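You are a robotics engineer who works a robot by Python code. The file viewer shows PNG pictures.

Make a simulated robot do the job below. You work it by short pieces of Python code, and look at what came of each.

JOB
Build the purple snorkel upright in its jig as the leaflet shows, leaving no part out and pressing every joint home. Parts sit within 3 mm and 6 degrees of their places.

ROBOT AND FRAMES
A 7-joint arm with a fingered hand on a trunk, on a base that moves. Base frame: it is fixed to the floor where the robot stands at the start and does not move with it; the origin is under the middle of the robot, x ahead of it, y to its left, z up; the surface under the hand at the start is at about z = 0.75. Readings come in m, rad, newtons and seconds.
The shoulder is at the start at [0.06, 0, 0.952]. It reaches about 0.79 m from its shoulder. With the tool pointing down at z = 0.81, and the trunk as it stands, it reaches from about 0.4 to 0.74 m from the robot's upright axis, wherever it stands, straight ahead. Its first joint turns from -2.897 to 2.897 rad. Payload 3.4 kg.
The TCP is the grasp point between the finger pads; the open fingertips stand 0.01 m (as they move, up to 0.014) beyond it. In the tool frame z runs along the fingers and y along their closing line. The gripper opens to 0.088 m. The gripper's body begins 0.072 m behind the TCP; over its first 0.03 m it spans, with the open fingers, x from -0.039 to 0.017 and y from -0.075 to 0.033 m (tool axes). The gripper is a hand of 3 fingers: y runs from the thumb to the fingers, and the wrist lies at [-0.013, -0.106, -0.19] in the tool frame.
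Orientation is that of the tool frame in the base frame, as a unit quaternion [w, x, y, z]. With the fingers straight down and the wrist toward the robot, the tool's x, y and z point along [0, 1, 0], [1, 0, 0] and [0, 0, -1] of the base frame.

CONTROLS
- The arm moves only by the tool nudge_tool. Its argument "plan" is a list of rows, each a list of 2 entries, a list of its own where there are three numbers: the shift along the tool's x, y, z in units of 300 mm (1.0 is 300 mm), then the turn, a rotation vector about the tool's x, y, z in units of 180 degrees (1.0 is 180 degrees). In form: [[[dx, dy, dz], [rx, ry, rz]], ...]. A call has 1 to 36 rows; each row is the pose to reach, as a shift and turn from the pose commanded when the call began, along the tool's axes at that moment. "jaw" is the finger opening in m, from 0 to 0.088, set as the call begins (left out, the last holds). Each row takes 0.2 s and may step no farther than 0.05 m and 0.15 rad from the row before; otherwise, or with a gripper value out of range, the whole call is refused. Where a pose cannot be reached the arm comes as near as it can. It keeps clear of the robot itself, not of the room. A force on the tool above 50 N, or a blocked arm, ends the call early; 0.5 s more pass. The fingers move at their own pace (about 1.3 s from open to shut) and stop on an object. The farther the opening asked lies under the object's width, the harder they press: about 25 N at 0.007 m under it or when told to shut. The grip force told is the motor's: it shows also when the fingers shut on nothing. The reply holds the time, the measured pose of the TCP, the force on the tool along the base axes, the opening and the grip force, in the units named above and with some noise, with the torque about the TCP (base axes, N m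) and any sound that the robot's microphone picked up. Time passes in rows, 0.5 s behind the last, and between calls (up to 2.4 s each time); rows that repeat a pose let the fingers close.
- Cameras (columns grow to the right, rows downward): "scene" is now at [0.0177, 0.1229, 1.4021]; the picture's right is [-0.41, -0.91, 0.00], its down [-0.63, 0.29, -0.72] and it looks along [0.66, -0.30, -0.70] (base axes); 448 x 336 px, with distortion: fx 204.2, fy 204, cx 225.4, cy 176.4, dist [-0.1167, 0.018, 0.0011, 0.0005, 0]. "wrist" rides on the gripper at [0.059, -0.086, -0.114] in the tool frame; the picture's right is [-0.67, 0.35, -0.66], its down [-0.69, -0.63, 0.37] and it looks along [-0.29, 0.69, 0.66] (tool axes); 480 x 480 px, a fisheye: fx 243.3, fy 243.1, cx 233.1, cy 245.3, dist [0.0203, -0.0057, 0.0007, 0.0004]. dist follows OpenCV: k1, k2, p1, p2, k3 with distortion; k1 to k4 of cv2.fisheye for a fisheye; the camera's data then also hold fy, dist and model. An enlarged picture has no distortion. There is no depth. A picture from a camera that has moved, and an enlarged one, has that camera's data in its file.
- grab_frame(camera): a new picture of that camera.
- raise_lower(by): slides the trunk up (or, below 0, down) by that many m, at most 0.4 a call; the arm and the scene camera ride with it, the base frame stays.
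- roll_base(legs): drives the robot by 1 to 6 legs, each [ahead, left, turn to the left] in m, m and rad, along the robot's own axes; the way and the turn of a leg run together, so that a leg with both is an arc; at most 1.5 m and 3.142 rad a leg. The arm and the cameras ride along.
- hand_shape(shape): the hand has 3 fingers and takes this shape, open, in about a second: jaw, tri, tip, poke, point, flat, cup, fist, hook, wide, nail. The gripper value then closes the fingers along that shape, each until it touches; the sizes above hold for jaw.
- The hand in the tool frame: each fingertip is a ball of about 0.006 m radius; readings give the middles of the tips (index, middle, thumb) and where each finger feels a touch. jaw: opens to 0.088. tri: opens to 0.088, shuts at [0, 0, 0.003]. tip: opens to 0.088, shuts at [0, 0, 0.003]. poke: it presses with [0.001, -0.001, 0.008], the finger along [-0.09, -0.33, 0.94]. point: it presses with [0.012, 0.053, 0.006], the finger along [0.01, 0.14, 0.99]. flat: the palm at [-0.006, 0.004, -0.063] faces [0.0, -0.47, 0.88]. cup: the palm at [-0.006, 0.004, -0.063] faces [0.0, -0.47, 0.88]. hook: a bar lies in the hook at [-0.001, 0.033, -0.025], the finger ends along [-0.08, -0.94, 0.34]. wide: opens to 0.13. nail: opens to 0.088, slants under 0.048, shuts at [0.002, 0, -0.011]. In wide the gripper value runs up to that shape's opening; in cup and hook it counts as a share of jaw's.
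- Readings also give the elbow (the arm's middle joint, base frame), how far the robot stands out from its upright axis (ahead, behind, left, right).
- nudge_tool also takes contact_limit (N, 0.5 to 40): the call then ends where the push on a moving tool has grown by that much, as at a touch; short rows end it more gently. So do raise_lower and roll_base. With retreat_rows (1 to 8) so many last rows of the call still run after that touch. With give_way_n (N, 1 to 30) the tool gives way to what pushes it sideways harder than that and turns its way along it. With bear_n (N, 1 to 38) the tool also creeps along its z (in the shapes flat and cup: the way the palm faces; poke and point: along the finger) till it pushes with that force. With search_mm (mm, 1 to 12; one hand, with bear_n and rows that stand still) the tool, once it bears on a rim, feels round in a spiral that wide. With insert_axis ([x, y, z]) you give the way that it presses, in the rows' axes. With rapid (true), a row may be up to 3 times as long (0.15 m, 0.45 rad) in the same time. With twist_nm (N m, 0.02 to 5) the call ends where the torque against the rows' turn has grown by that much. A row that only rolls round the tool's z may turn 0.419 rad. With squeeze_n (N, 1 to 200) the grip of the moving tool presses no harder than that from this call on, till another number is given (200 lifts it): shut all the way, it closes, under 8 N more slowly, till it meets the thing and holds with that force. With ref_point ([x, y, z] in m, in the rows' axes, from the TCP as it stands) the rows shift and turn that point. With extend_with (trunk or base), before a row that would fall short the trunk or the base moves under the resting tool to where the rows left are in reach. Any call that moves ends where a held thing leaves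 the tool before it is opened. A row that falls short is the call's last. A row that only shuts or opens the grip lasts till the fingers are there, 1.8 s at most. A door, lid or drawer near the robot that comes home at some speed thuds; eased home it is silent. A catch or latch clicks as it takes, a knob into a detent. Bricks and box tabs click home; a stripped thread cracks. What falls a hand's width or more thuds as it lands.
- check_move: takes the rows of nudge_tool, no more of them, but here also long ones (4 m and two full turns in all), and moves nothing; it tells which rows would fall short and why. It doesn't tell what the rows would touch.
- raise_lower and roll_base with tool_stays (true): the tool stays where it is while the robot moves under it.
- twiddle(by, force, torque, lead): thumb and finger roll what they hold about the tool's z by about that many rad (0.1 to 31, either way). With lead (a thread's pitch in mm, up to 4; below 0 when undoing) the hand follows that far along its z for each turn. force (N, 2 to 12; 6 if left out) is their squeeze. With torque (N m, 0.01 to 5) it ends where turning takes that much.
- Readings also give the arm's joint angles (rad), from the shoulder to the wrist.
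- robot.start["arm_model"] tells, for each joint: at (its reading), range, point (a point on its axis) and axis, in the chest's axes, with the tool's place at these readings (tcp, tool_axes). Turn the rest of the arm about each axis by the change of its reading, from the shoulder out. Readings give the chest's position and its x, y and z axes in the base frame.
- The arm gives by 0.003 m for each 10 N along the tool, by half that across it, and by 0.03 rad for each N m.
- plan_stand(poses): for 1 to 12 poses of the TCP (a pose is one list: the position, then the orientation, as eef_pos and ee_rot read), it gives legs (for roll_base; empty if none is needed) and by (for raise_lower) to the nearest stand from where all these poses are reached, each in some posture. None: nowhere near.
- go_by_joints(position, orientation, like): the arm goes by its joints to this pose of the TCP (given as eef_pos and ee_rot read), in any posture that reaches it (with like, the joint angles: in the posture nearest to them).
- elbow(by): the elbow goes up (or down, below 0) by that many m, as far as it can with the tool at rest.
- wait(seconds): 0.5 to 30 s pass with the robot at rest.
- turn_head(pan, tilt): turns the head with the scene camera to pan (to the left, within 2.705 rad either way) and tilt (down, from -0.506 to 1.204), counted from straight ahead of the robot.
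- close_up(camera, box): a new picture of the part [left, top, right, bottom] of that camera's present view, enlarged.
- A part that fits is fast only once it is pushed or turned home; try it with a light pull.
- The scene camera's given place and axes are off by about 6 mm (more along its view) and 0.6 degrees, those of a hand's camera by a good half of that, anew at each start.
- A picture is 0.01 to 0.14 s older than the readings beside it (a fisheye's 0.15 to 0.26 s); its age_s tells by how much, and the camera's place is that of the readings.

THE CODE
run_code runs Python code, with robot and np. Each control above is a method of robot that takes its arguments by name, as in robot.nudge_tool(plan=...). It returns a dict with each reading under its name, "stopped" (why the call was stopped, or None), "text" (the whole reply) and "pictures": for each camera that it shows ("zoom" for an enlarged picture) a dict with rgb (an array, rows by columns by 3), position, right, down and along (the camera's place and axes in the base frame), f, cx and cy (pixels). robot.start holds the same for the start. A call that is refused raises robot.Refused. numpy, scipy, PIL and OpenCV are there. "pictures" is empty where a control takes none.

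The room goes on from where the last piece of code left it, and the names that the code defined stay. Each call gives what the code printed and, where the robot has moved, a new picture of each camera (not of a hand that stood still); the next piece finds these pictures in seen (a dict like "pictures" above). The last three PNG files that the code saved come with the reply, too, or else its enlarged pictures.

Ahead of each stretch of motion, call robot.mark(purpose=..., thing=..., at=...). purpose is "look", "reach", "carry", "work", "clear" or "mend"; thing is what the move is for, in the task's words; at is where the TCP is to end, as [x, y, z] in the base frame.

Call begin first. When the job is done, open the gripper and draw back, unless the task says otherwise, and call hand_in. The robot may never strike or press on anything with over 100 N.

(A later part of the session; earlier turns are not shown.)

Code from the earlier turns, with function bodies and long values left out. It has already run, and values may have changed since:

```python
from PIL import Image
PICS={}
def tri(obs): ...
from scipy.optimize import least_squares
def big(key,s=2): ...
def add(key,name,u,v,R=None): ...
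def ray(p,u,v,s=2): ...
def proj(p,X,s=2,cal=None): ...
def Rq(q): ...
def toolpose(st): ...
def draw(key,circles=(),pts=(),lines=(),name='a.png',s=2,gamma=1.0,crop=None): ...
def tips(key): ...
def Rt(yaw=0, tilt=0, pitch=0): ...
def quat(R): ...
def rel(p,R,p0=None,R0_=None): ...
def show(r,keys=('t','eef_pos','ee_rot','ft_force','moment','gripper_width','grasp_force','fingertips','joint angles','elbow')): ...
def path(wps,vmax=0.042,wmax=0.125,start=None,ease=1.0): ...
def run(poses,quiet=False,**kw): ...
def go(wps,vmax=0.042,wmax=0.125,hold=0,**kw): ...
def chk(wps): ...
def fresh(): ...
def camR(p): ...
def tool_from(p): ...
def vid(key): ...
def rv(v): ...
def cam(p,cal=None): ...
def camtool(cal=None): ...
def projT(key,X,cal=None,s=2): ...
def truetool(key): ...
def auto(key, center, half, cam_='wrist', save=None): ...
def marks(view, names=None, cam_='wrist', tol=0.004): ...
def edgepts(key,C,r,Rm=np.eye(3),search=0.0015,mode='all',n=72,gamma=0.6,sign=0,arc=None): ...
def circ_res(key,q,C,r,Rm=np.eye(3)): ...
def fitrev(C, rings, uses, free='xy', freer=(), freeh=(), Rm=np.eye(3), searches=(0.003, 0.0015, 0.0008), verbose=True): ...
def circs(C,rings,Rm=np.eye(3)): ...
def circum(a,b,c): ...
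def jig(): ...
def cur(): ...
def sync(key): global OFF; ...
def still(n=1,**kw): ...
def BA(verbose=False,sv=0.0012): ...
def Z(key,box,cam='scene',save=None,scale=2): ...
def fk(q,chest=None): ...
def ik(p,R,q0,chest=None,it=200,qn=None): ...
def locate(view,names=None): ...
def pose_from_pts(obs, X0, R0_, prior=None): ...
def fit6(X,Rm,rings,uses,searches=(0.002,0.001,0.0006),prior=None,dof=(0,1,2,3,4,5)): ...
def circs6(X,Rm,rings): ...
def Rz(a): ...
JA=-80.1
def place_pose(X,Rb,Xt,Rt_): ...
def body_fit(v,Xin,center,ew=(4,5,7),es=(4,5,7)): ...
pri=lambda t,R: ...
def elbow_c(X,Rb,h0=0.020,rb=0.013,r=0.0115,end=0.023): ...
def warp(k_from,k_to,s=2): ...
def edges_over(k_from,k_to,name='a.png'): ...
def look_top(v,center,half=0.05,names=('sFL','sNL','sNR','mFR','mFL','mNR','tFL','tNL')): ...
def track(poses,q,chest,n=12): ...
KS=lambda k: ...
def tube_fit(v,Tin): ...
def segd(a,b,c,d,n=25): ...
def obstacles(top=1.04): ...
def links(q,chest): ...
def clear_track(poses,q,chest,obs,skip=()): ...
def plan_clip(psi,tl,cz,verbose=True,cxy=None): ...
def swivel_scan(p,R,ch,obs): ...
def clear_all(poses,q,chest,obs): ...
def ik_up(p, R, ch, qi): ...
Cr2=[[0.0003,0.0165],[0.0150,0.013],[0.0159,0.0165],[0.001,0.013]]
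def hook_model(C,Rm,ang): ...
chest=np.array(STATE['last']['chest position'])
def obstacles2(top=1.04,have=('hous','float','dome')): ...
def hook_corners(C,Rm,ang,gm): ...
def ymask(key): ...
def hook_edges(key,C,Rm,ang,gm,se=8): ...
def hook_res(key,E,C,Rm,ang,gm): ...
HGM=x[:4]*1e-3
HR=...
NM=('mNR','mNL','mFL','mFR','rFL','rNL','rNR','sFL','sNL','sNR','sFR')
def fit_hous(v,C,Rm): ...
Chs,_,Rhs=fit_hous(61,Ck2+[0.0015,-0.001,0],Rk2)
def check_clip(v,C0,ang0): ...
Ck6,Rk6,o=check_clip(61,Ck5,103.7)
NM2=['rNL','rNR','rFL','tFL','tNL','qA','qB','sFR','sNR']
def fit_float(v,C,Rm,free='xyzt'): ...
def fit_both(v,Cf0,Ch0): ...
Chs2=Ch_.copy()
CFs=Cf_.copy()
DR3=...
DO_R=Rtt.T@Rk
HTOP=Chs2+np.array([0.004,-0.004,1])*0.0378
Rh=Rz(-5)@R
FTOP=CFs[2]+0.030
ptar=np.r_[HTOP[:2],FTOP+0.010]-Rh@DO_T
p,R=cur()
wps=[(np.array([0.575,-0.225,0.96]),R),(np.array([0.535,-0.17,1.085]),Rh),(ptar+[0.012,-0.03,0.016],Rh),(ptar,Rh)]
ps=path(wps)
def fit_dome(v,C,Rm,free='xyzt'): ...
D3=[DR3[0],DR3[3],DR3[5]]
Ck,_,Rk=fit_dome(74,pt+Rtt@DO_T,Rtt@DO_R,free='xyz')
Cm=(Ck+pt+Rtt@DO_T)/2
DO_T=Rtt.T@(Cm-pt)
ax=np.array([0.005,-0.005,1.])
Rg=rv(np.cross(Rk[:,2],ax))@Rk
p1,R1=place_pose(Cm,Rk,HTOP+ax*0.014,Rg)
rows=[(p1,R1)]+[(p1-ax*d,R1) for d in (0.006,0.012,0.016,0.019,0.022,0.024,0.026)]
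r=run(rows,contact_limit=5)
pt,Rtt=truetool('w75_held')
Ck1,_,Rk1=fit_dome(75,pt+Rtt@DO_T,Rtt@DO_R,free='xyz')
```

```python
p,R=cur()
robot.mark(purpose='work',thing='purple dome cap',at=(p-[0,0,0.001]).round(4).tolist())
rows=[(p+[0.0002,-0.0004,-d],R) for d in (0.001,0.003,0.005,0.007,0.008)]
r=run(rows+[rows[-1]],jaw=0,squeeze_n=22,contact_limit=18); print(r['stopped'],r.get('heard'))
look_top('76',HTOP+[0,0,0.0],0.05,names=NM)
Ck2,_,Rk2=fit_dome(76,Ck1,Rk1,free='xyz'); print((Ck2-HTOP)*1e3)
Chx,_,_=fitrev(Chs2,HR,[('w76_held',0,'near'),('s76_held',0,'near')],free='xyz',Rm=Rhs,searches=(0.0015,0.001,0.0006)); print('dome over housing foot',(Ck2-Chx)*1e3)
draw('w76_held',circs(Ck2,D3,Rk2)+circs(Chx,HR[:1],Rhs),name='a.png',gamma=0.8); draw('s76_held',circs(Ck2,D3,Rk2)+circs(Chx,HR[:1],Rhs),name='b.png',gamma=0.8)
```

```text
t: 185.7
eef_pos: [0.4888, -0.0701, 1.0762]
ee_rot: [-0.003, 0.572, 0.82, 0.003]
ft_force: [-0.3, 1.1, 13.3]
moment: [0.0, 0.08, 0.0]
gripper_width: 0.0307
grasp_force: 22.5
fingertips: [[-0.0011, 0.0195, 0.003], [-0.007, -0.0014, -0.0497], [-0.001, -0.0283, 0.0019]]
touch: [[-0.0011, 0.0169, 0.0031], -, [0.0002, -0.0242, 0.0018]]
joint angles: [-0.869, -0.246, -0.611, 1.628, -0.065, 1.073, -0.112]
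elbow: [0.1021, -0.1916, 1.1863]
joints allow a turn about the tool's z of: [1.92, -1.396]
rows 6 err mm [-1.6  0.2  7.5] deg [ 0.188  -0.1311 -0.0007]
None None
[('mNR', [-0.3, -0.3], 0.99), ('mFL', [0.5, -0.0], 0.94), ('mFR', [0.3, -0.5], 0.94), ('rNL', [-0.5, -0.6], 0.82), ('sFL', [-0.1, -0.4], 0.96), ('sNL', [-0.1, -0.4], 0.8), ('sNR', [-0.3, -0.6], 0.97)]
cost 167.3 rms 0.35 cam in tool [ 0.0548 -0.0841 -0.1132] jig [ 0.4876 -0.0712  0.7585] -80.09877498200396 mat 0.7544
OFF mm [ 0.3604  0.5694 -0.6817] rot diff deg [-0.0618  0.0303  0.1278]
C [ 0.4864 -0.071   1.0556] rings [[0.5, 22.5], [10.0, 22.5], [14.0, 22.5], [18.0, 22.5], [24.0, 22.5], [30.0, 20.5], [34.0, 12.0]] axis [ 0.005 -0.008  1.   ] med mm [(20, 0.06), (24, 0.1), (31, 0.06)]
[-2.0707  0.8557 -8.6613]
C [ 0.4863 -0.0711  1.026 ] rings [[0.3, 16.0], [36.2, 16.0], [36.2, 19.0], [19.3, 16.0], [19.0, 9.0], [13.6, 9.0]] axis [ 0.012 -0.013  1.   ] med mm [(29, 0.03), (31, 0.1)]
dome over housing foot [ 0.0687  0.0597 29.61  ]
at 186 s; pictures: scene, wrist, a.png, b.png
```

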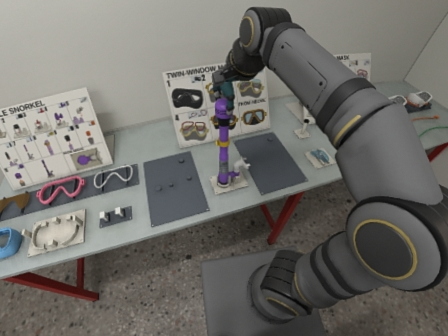

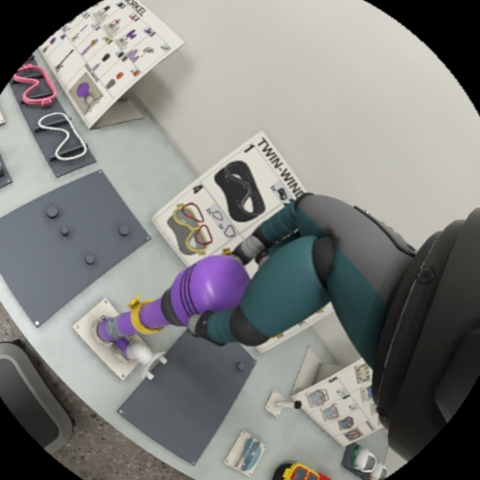

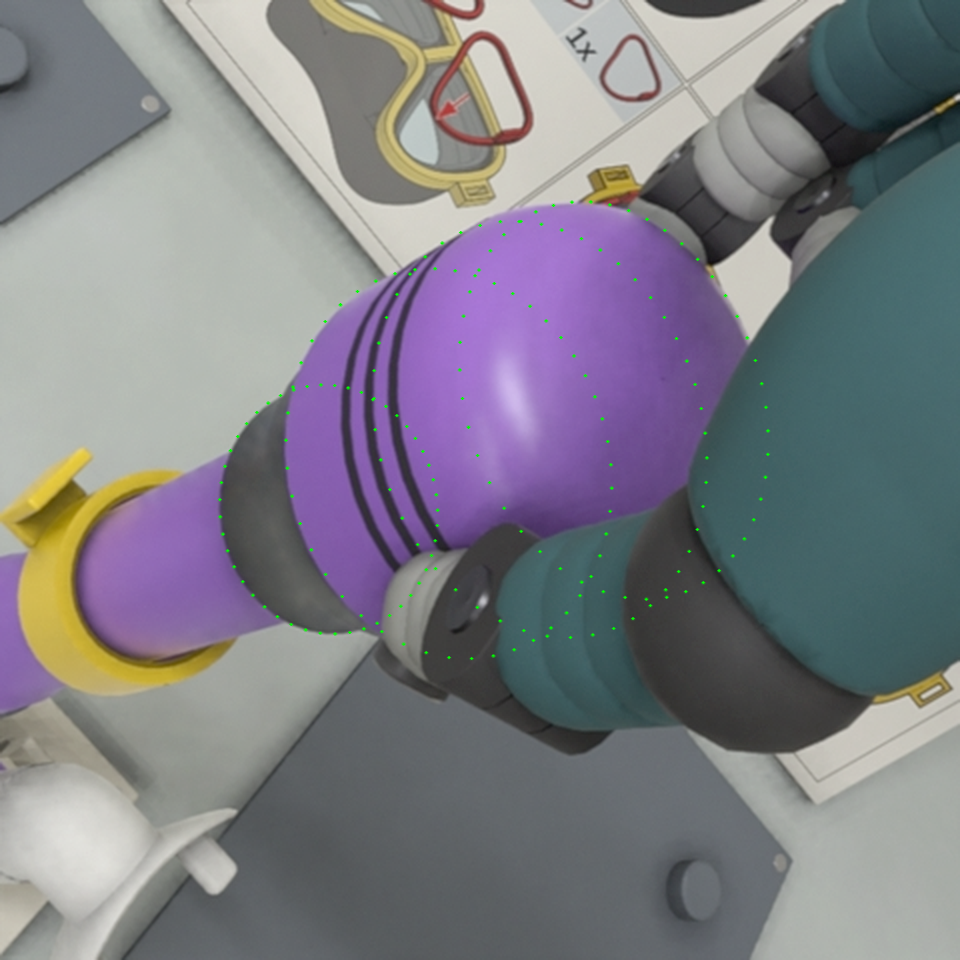

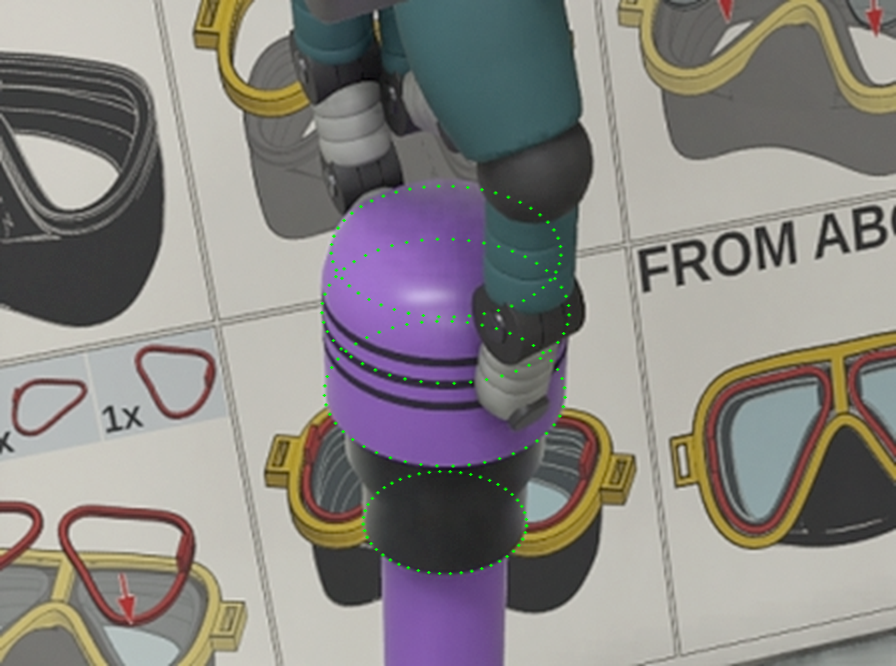

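```python
p,R=cur()
robot.mark(purpose='clear',thing='purple snorkel',at=(p+[0,0,0.045]).round(4).tolist())
r=run([(p+[0.0004,0,0.004],R),(p+[0.0008,0,0.0068],R)])
if -2<r['ft_force'][2]<6:
    p,R=cur()
    r=run([(p,R),(p+[0,0,0.002],R),(p+[0,0,0.015],R),(p+[0,0,0.036],R),(p+[0,0,0.045],R)],jaw=0.066)
    look_top('77',HTOP+[0,0,0.0],0.05,names=NM)
    Ck3,_,Rk3=fit_dome(77,Ck2+[0.001,0,0.0005],Rk2,free='xyz')
    Ck6,Rk6,o=check_clip(77,Ck6,103.4)
    H=hook_corners(Ck6,Rk6,o[0][1],HGM); draw('w77_clip',circs(Ck6,Cr2[:3],Rk6),pts=[(h,0.0002) for h in H],name='a.png')
    auto('s77_all',[0.49,-0.085,0.93],0.19,cam_='scene',save='b.png'); auto('s77_base',[0.49,-0.095,0.81],0.07,cam_='scene',save='c.png')
```

```text
t: 186.4
eef_pos: [0.4903, -0.0694, 1.0761]
ee_rot: [-0.004, 0.572, 0.82, 0.0]
ft_force: [0.1, -0.5, 0.0]
moment: [-0.02, 0.01, 0.02]
gripper_width: 0.0303
grasp_force: 22.1
fingertips: [[-0.0011, 0.0195, 0.003], [-0.007, -0.0014, -0.0497], [-0.001, -0.0283, 0.0019]]
touch: [[-0.0005, 0.0173, 0.0037], -, [0.0003, -0.0253, 0.0016]]
joint angles: [-0.867, -0.239, -0.613, 1.614, -0.061, 1.086, -0.115]
elbow: [0.1, -0.1901, 1.186]
joints allow a turn about the tool's z of: [1.92, -1.396]
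rows 2 err mm [ 0.7  0.7 -6.9] deg [-0.2164  0.2907  0.0014]
t: 188.9
eef_pos: [0.4904, -0.0707, 1.121]
ee_rot: [-0.004, 0.572, 0.82, 0.001]
ft_force: [0.1, 0.0, 0.3]
moment: [-0.03, -0.01, -0.04]
gripper_width: 0.0684
grasp_force: 0.0
fingertips: [[-0.0001, 0.0387, 0.0034], [-0.0073, -0.0022, -0.0402], [-0.0002, -0.0401, 0.0027]]
joint angles: [-0.867, -0.169, -0.637, 1.41, -0.007, 1.232, -0.143]
elbow: [0.1145, -0.1758, 1.1881]
joints allow a turn about the tool's z of: [1.745, -1.222]
rows 5 err mm [ 0.1 -1.3 -0.1] deg [ 0.094  -0.0656 -0.0005]
[('mNR', [-0.3, -0.5], 0.99), ('mFR', [1.0, -0.5], 0.94), ('rNL', [-0.3, -1.6], 0.85), ('sFL', [0.4, -0.7], 0.96), ('sNR', [0.1, -1.4], 0.97)]
cost 170.0 rms 0.35 cam in tool [ 0.0548 -0.0841 -0.1132] jig [ 0.4876 -0.0712  0.7584] -80.09943195877291 mat 0.7544
OFF mm [ 0.2638  0.6997 -2.3413] rot diff deg [-0.072   0.0646  0.0855]
C [ 0.4889 -0.0716  1.0558] rings [[0.5, 22.5], [10.0, 22.5], [14.0, 22.5], [18.0, 22.5], [24.0, 22.5], [30.0, 20.5], [34.0, 12.0]] axis [ 0.005 -0.008  1.   ] med mm [(36, 0.11), (27, 0.05), (31, 0.1)]
C [ 0.489  -0.0716  0.954 ] rings [[0.3, 16.5], [15.0, 13.0], [15.9, 16.5], [1.0, 13.0]] axis [0. 0. 1.] med mm [(32, 0.09), (32, 0.16), (29, 0.07), (29, 0.14)]
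[('w77_clip', np.float64(102.9), 22), ('s77_clip', np.float64(105.7), 14)]
at 189 s; pictures: scene, wrist, a.png, b.png, c.png
```

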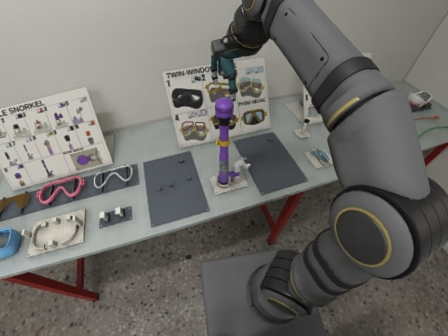

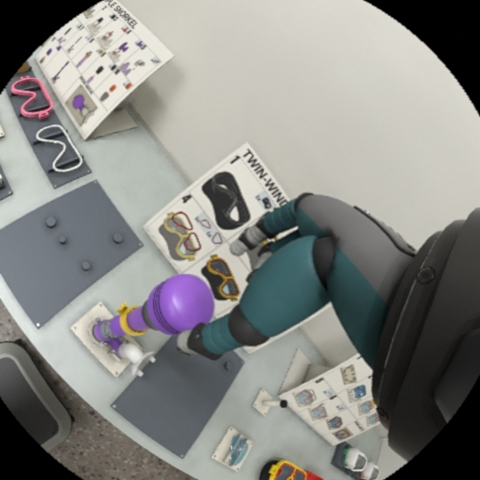

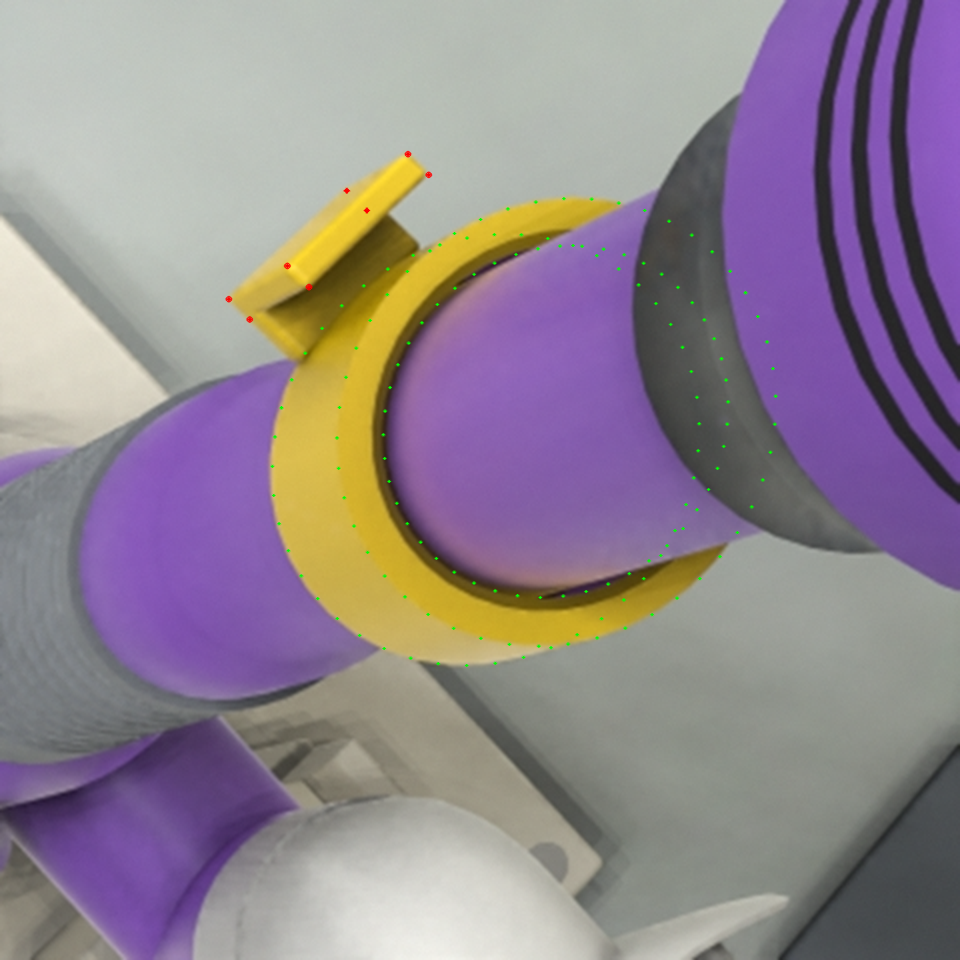

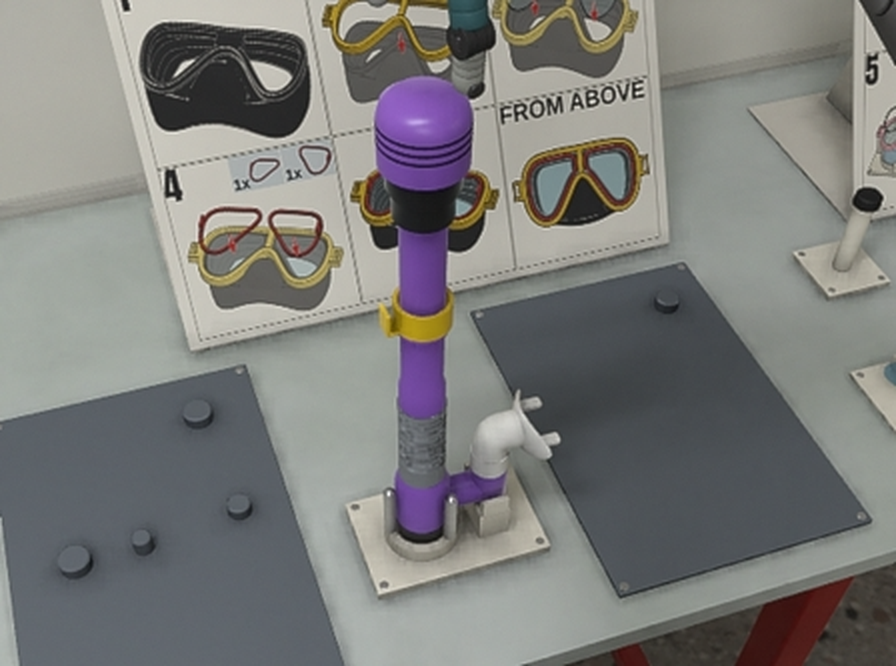

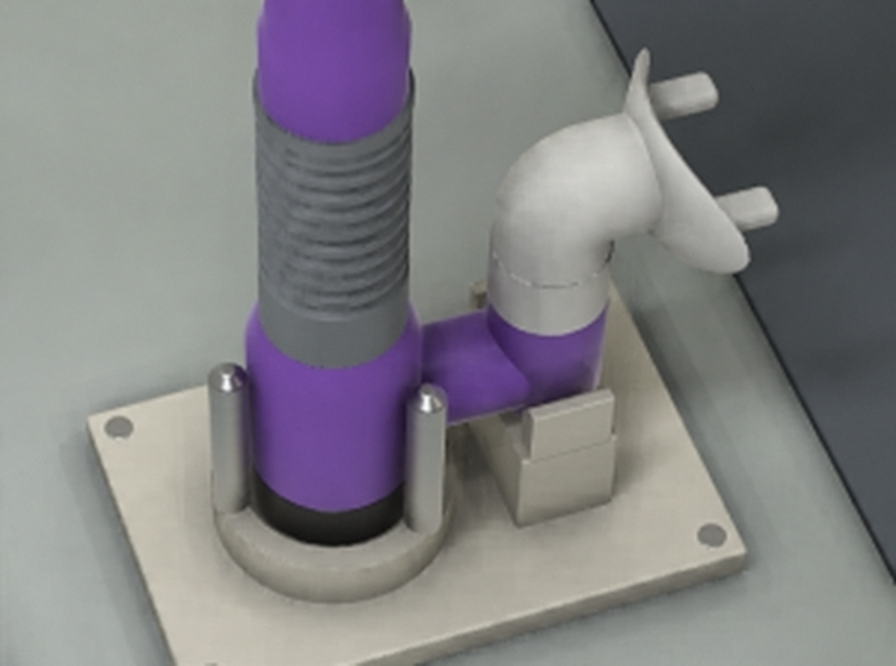

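```python
def hook_single(k,C0,ang0=103.3):
    w=k[0]=='w'
    C,_,Rm=fitrev(C0,Cr2,[(k,0,'near'),(k,2,'near')]+([(k,1,'near')] if w else []),free='xy',searches=(0.0012,0.0008,0.0005),verbose=False)
    a=ang0
    for se in (16,10,7):
        E=hook_edges(k,C,Rm,a,HGM,se)
        a=least_squares(lambda x:hook_res(k,E,C,Rm,x[0],HGM),[a],loss='soft_l1',f_scale=0.1).x[0]
    print(k,C.round(4),round(a,2),len(E),hook_res(k,E,C,Rm,a,HGM).std().round(3)); return C,a
for k in ('s54_clip','w61_clip','s61_clip','w77_clip','s77_clip'): C_,a_=hook_single(k,Ck6)
for i in range(2):
    auto(f's77_clip{i}',Ck6+[0,0.008,0.008],0.026,cam_='scene'); C_,a_=hook_single(f's77_clip{i}',Ck6)
H=hook_corners(C_,np.eye(3),a_,HGM); H0=hook_corners(C_,np.eye(3),99.9,HGM)
draw('s77_clip1',circs(C_,Cr2[:3:2]),pts=[(h,0.0001) for h in H],name='a.png')
auto('w77_mouth',[0.499,-0.135,0.845],0.04,save='b.png'); auto('s77_mouth',[0.499,-0.135,0.845],0.04,cam_='scene',save='c.png')
```

```text
s54_clip [ 0.4885 -0.0718  0.954 ] 103.34 21 0.069
w61_clip [ 0.4886 -0.0718  0.954 ] 103.3 22 0.064
s61_clip [ 0.4887 -0.0716  0.954 ] 102.59 21 0.078
w77_clip [ 0.4891 -0.0715  0.954 ] 103.08 23 0.041
s77_clip [ 0.4891 -0.0716  0.954 ] 103.19 21 0.141
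s77_clip0 [ 0.4892 -0.0718  0.954 ] 102.18 21 0.091
s77_clip1 [ 0.4891 -0.0717  0.954 ] 102.48 21 0.102
at 189 s; pictures: a.png, b.png, c.png
```

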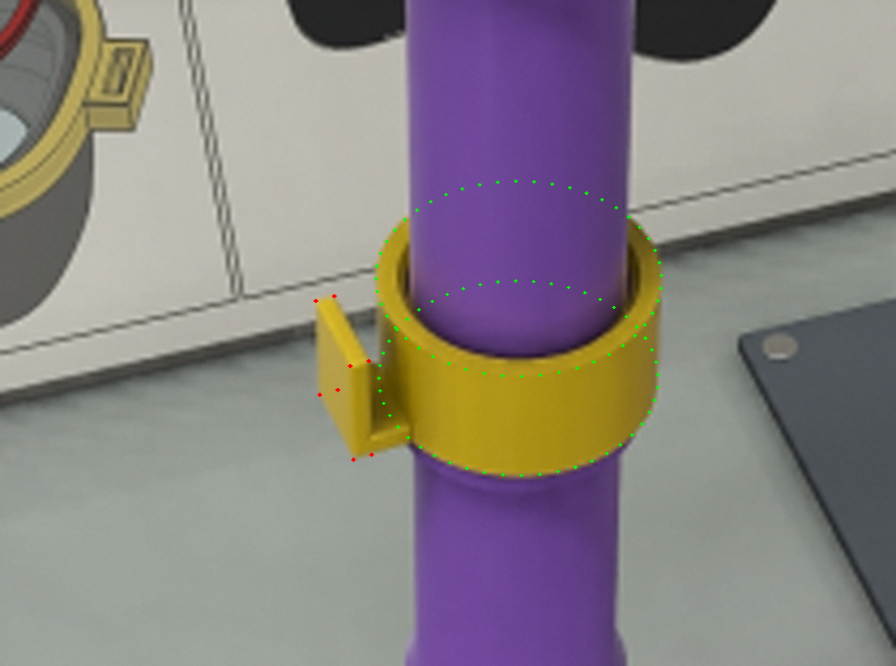

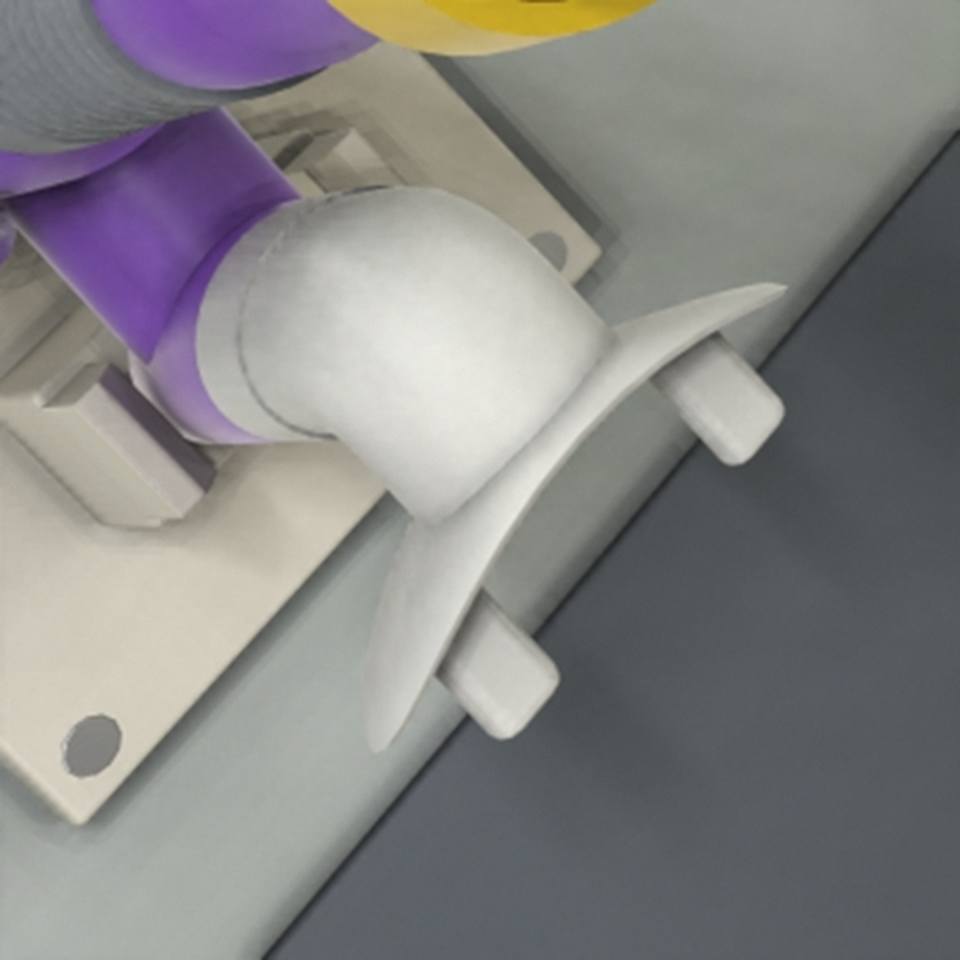

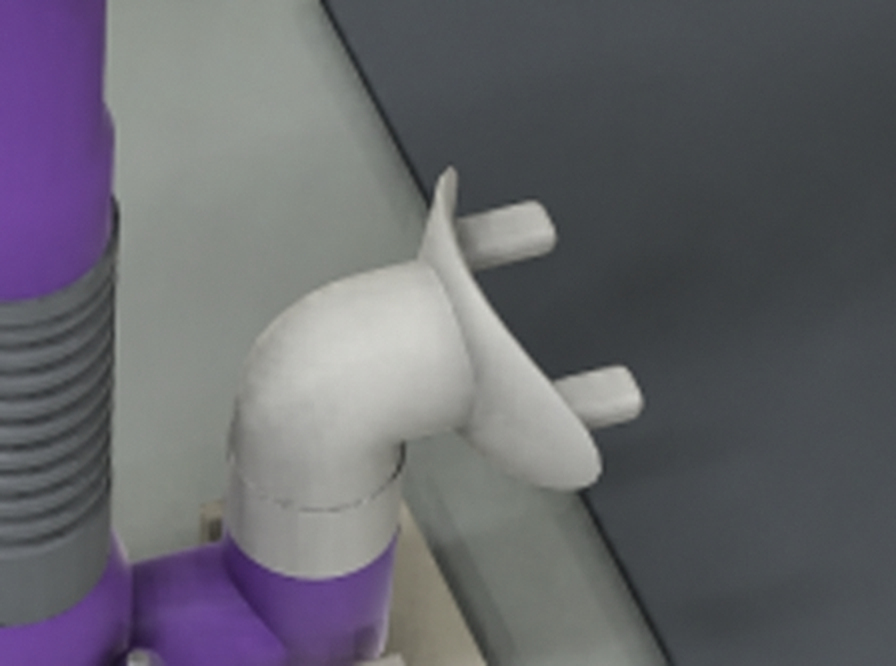

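```python
A=tri([('w77_mouth',760,438),('s77_mouth',547,220)]); B=tri([('w77_mouth',532,710),('s77_mouth',633,388)]); print(A,B)
A=A[0];B=B[0]; M=(A+B)/2-np.array([0.4876,-0.0712,0]); print('mouth dir',np.degrees(np.arctan2(*(A-B)[1::-1]))-90,'azimuth from axis',np.degrees(np.arctan2(M[1],M[0])),'jig',JA)
p,R=cur(); pe=np.array([0.44,-0.17,1.165])
robot.mark(purpose='clear',thing='purple snorkel',at=pe.tolist())
r=go([(p+[-0.005,-0.015,0.022],R),(pe,Rt(10,0))],hold=2)
look_top('78',np.array([0.488,-0.08,0.97]),0.13,names=NM)
auto('w78_top',HTOP,0.05); auto('s78_top',HTOP,0.055,cam_='scene')
C_,_,_=fitrev(Ck3,DR3,[('w78_top',0,'near'),('s78_top',0,'near'),('w78_top',5,'far')],free='xyz',searches=(0.0012,0.0006))
print('dome off jig axis mm',(C_[:2]-[0.4876,-0.0712])*1e3)
auto('s78_clip',Ck6+[0,0.008,0.008],0.026,cam_='scene'); hook_single('s78_clip',Ck6)
Image.fromarray(big('w78_held')).save('a.png'); auto('s78_all',[0.49,-0.085,0.93],0.19,cam_='scene',save='b.png')
```

```text
(array([ 0.5174, -0.1531,  0.8456]), [0.19, 0.19]) (array([ 0.486 , -0.1584,  0.8447]), [0.05, 0.05])
mouth dir -80.34518083068943 azimuth from axis -80.52390983879607 jig -80.1
t: 190.3
eef_pos: [0.4389, -0.1687, 1.1673]
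ee_rot: [-0.001, 0.641, 0.767, 0.0]
ft_force: [0.1, -0.2, 0.8]
mean force: [-0.14, -0.14, 0.11]
moment: [-0.03, -0.03, 0.02]
gripper_width: 0.0684
grasp_force: 0.0
fingertips: [[-0.0001, 0.0387, 0.0034], [-0.0073, -0.0022, -0.0402], [-0.0002, -0.0401, 0.0027]]
joint angles: [-0.738, -0.34, -0.616, 1.351, -0.141, 1.421, -0.115]
elbow: [0.0785, -0.2067, 1.1828]
joints allow a turn about the tool's z of: [1.571, -1.222]
rows 7 err mm [-0.8362  1.9997 -0.0413] deg [0.0737 0.0878 0.2274]
[('mNR', [-0.8, -0.2], 0.99), ('rNL', [-1.0, 0.1], 0.95), ('sFL', [-0.9, -0.2], 0.96), ('sNL', [-0.8, -0.1], 0.89), ('sNR', [-0.9, 0.0], 0.97)]
cost 170.7 rms 0.35 cam in tool [ 0.0548 -0.0841 -0.1132] jig [ 0.4876 -0.0712  0.7584] -80.10093035163555 mat 0.7544
OFF mm [0.66   0.0237 0.607 ] rot diff deg [-0.0446 -0.1213 -0.0709]
C [ 0.4884 -0.0717  1.0564] rings [[0.5, 22.5], [10.0, 22.5], [14.0, 22.5], [18.0, 22.5], [24.0, 22.5], [30.0, 20.5], [34.0, 12.0]] axis [0. 0. 1.] med mm [(30, 0.05), (31, 0.12), (36, 0.14)]
dome off jig axis mm [ 0.8408 -0.5375]
s78_clip [ 0.4892 -0.0718  0.954 ] 102.29 21 0.087
at 190 s; pictures: scene, wrist, a.png, b.png
```

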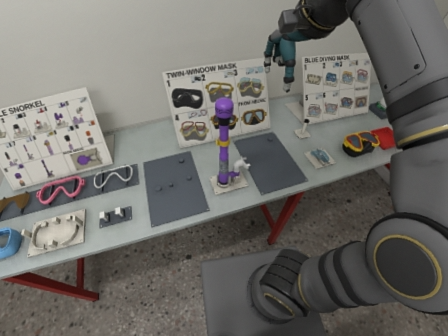

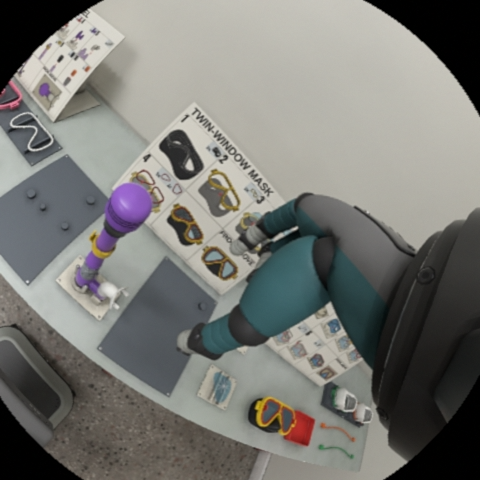

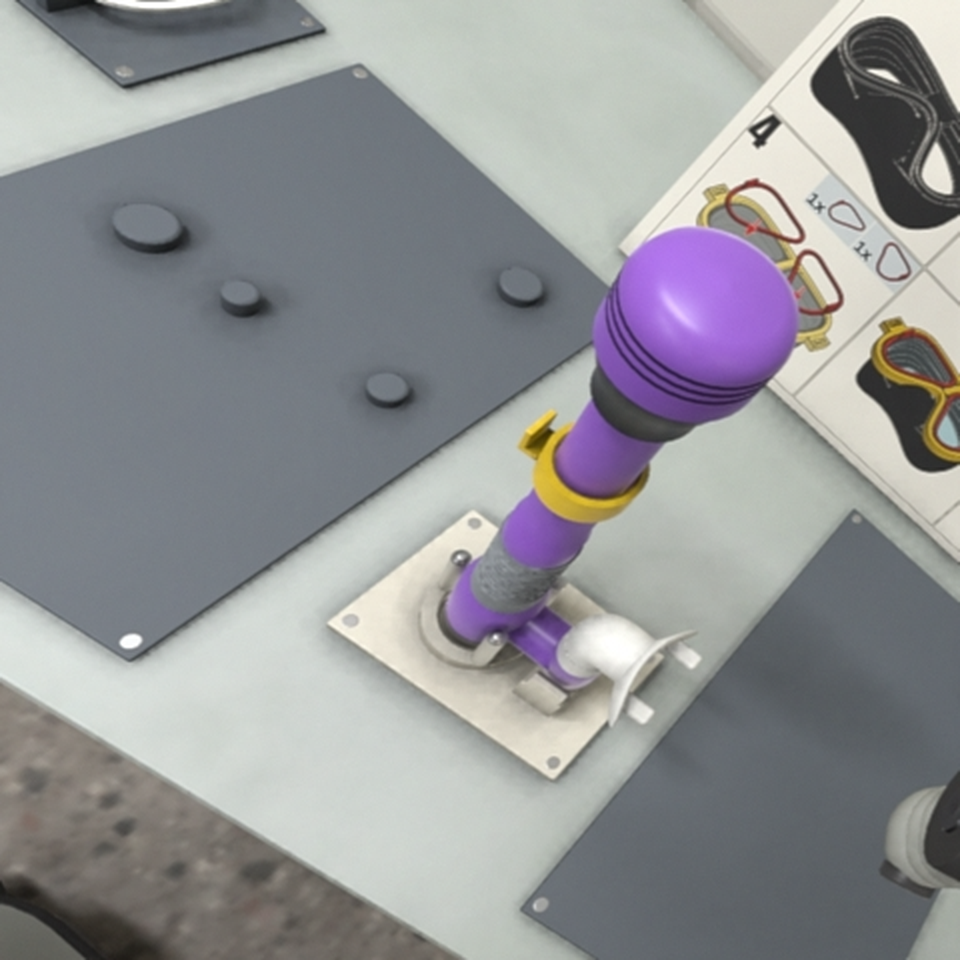

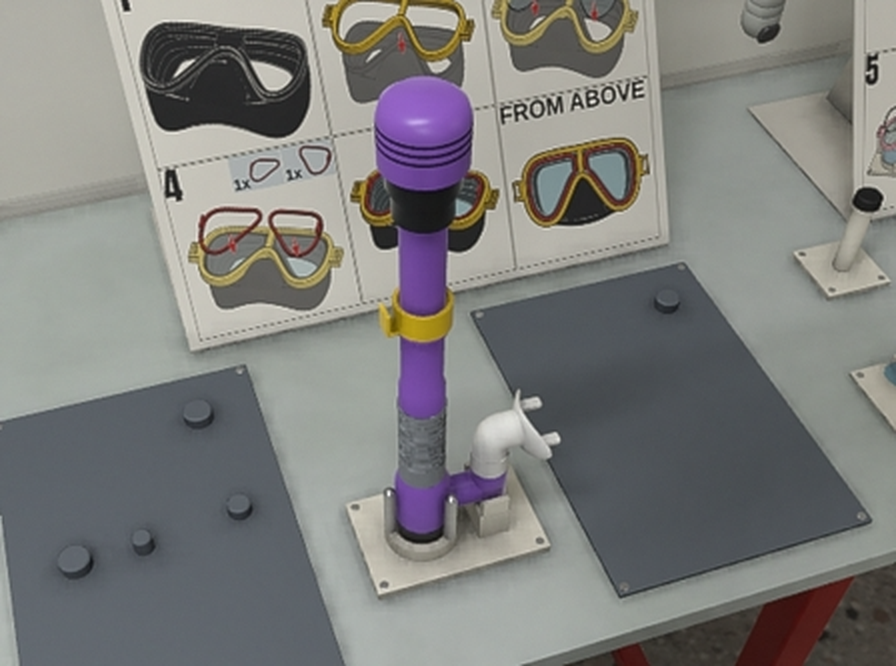

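Request:
hand_in()

```text
Handed in.
```

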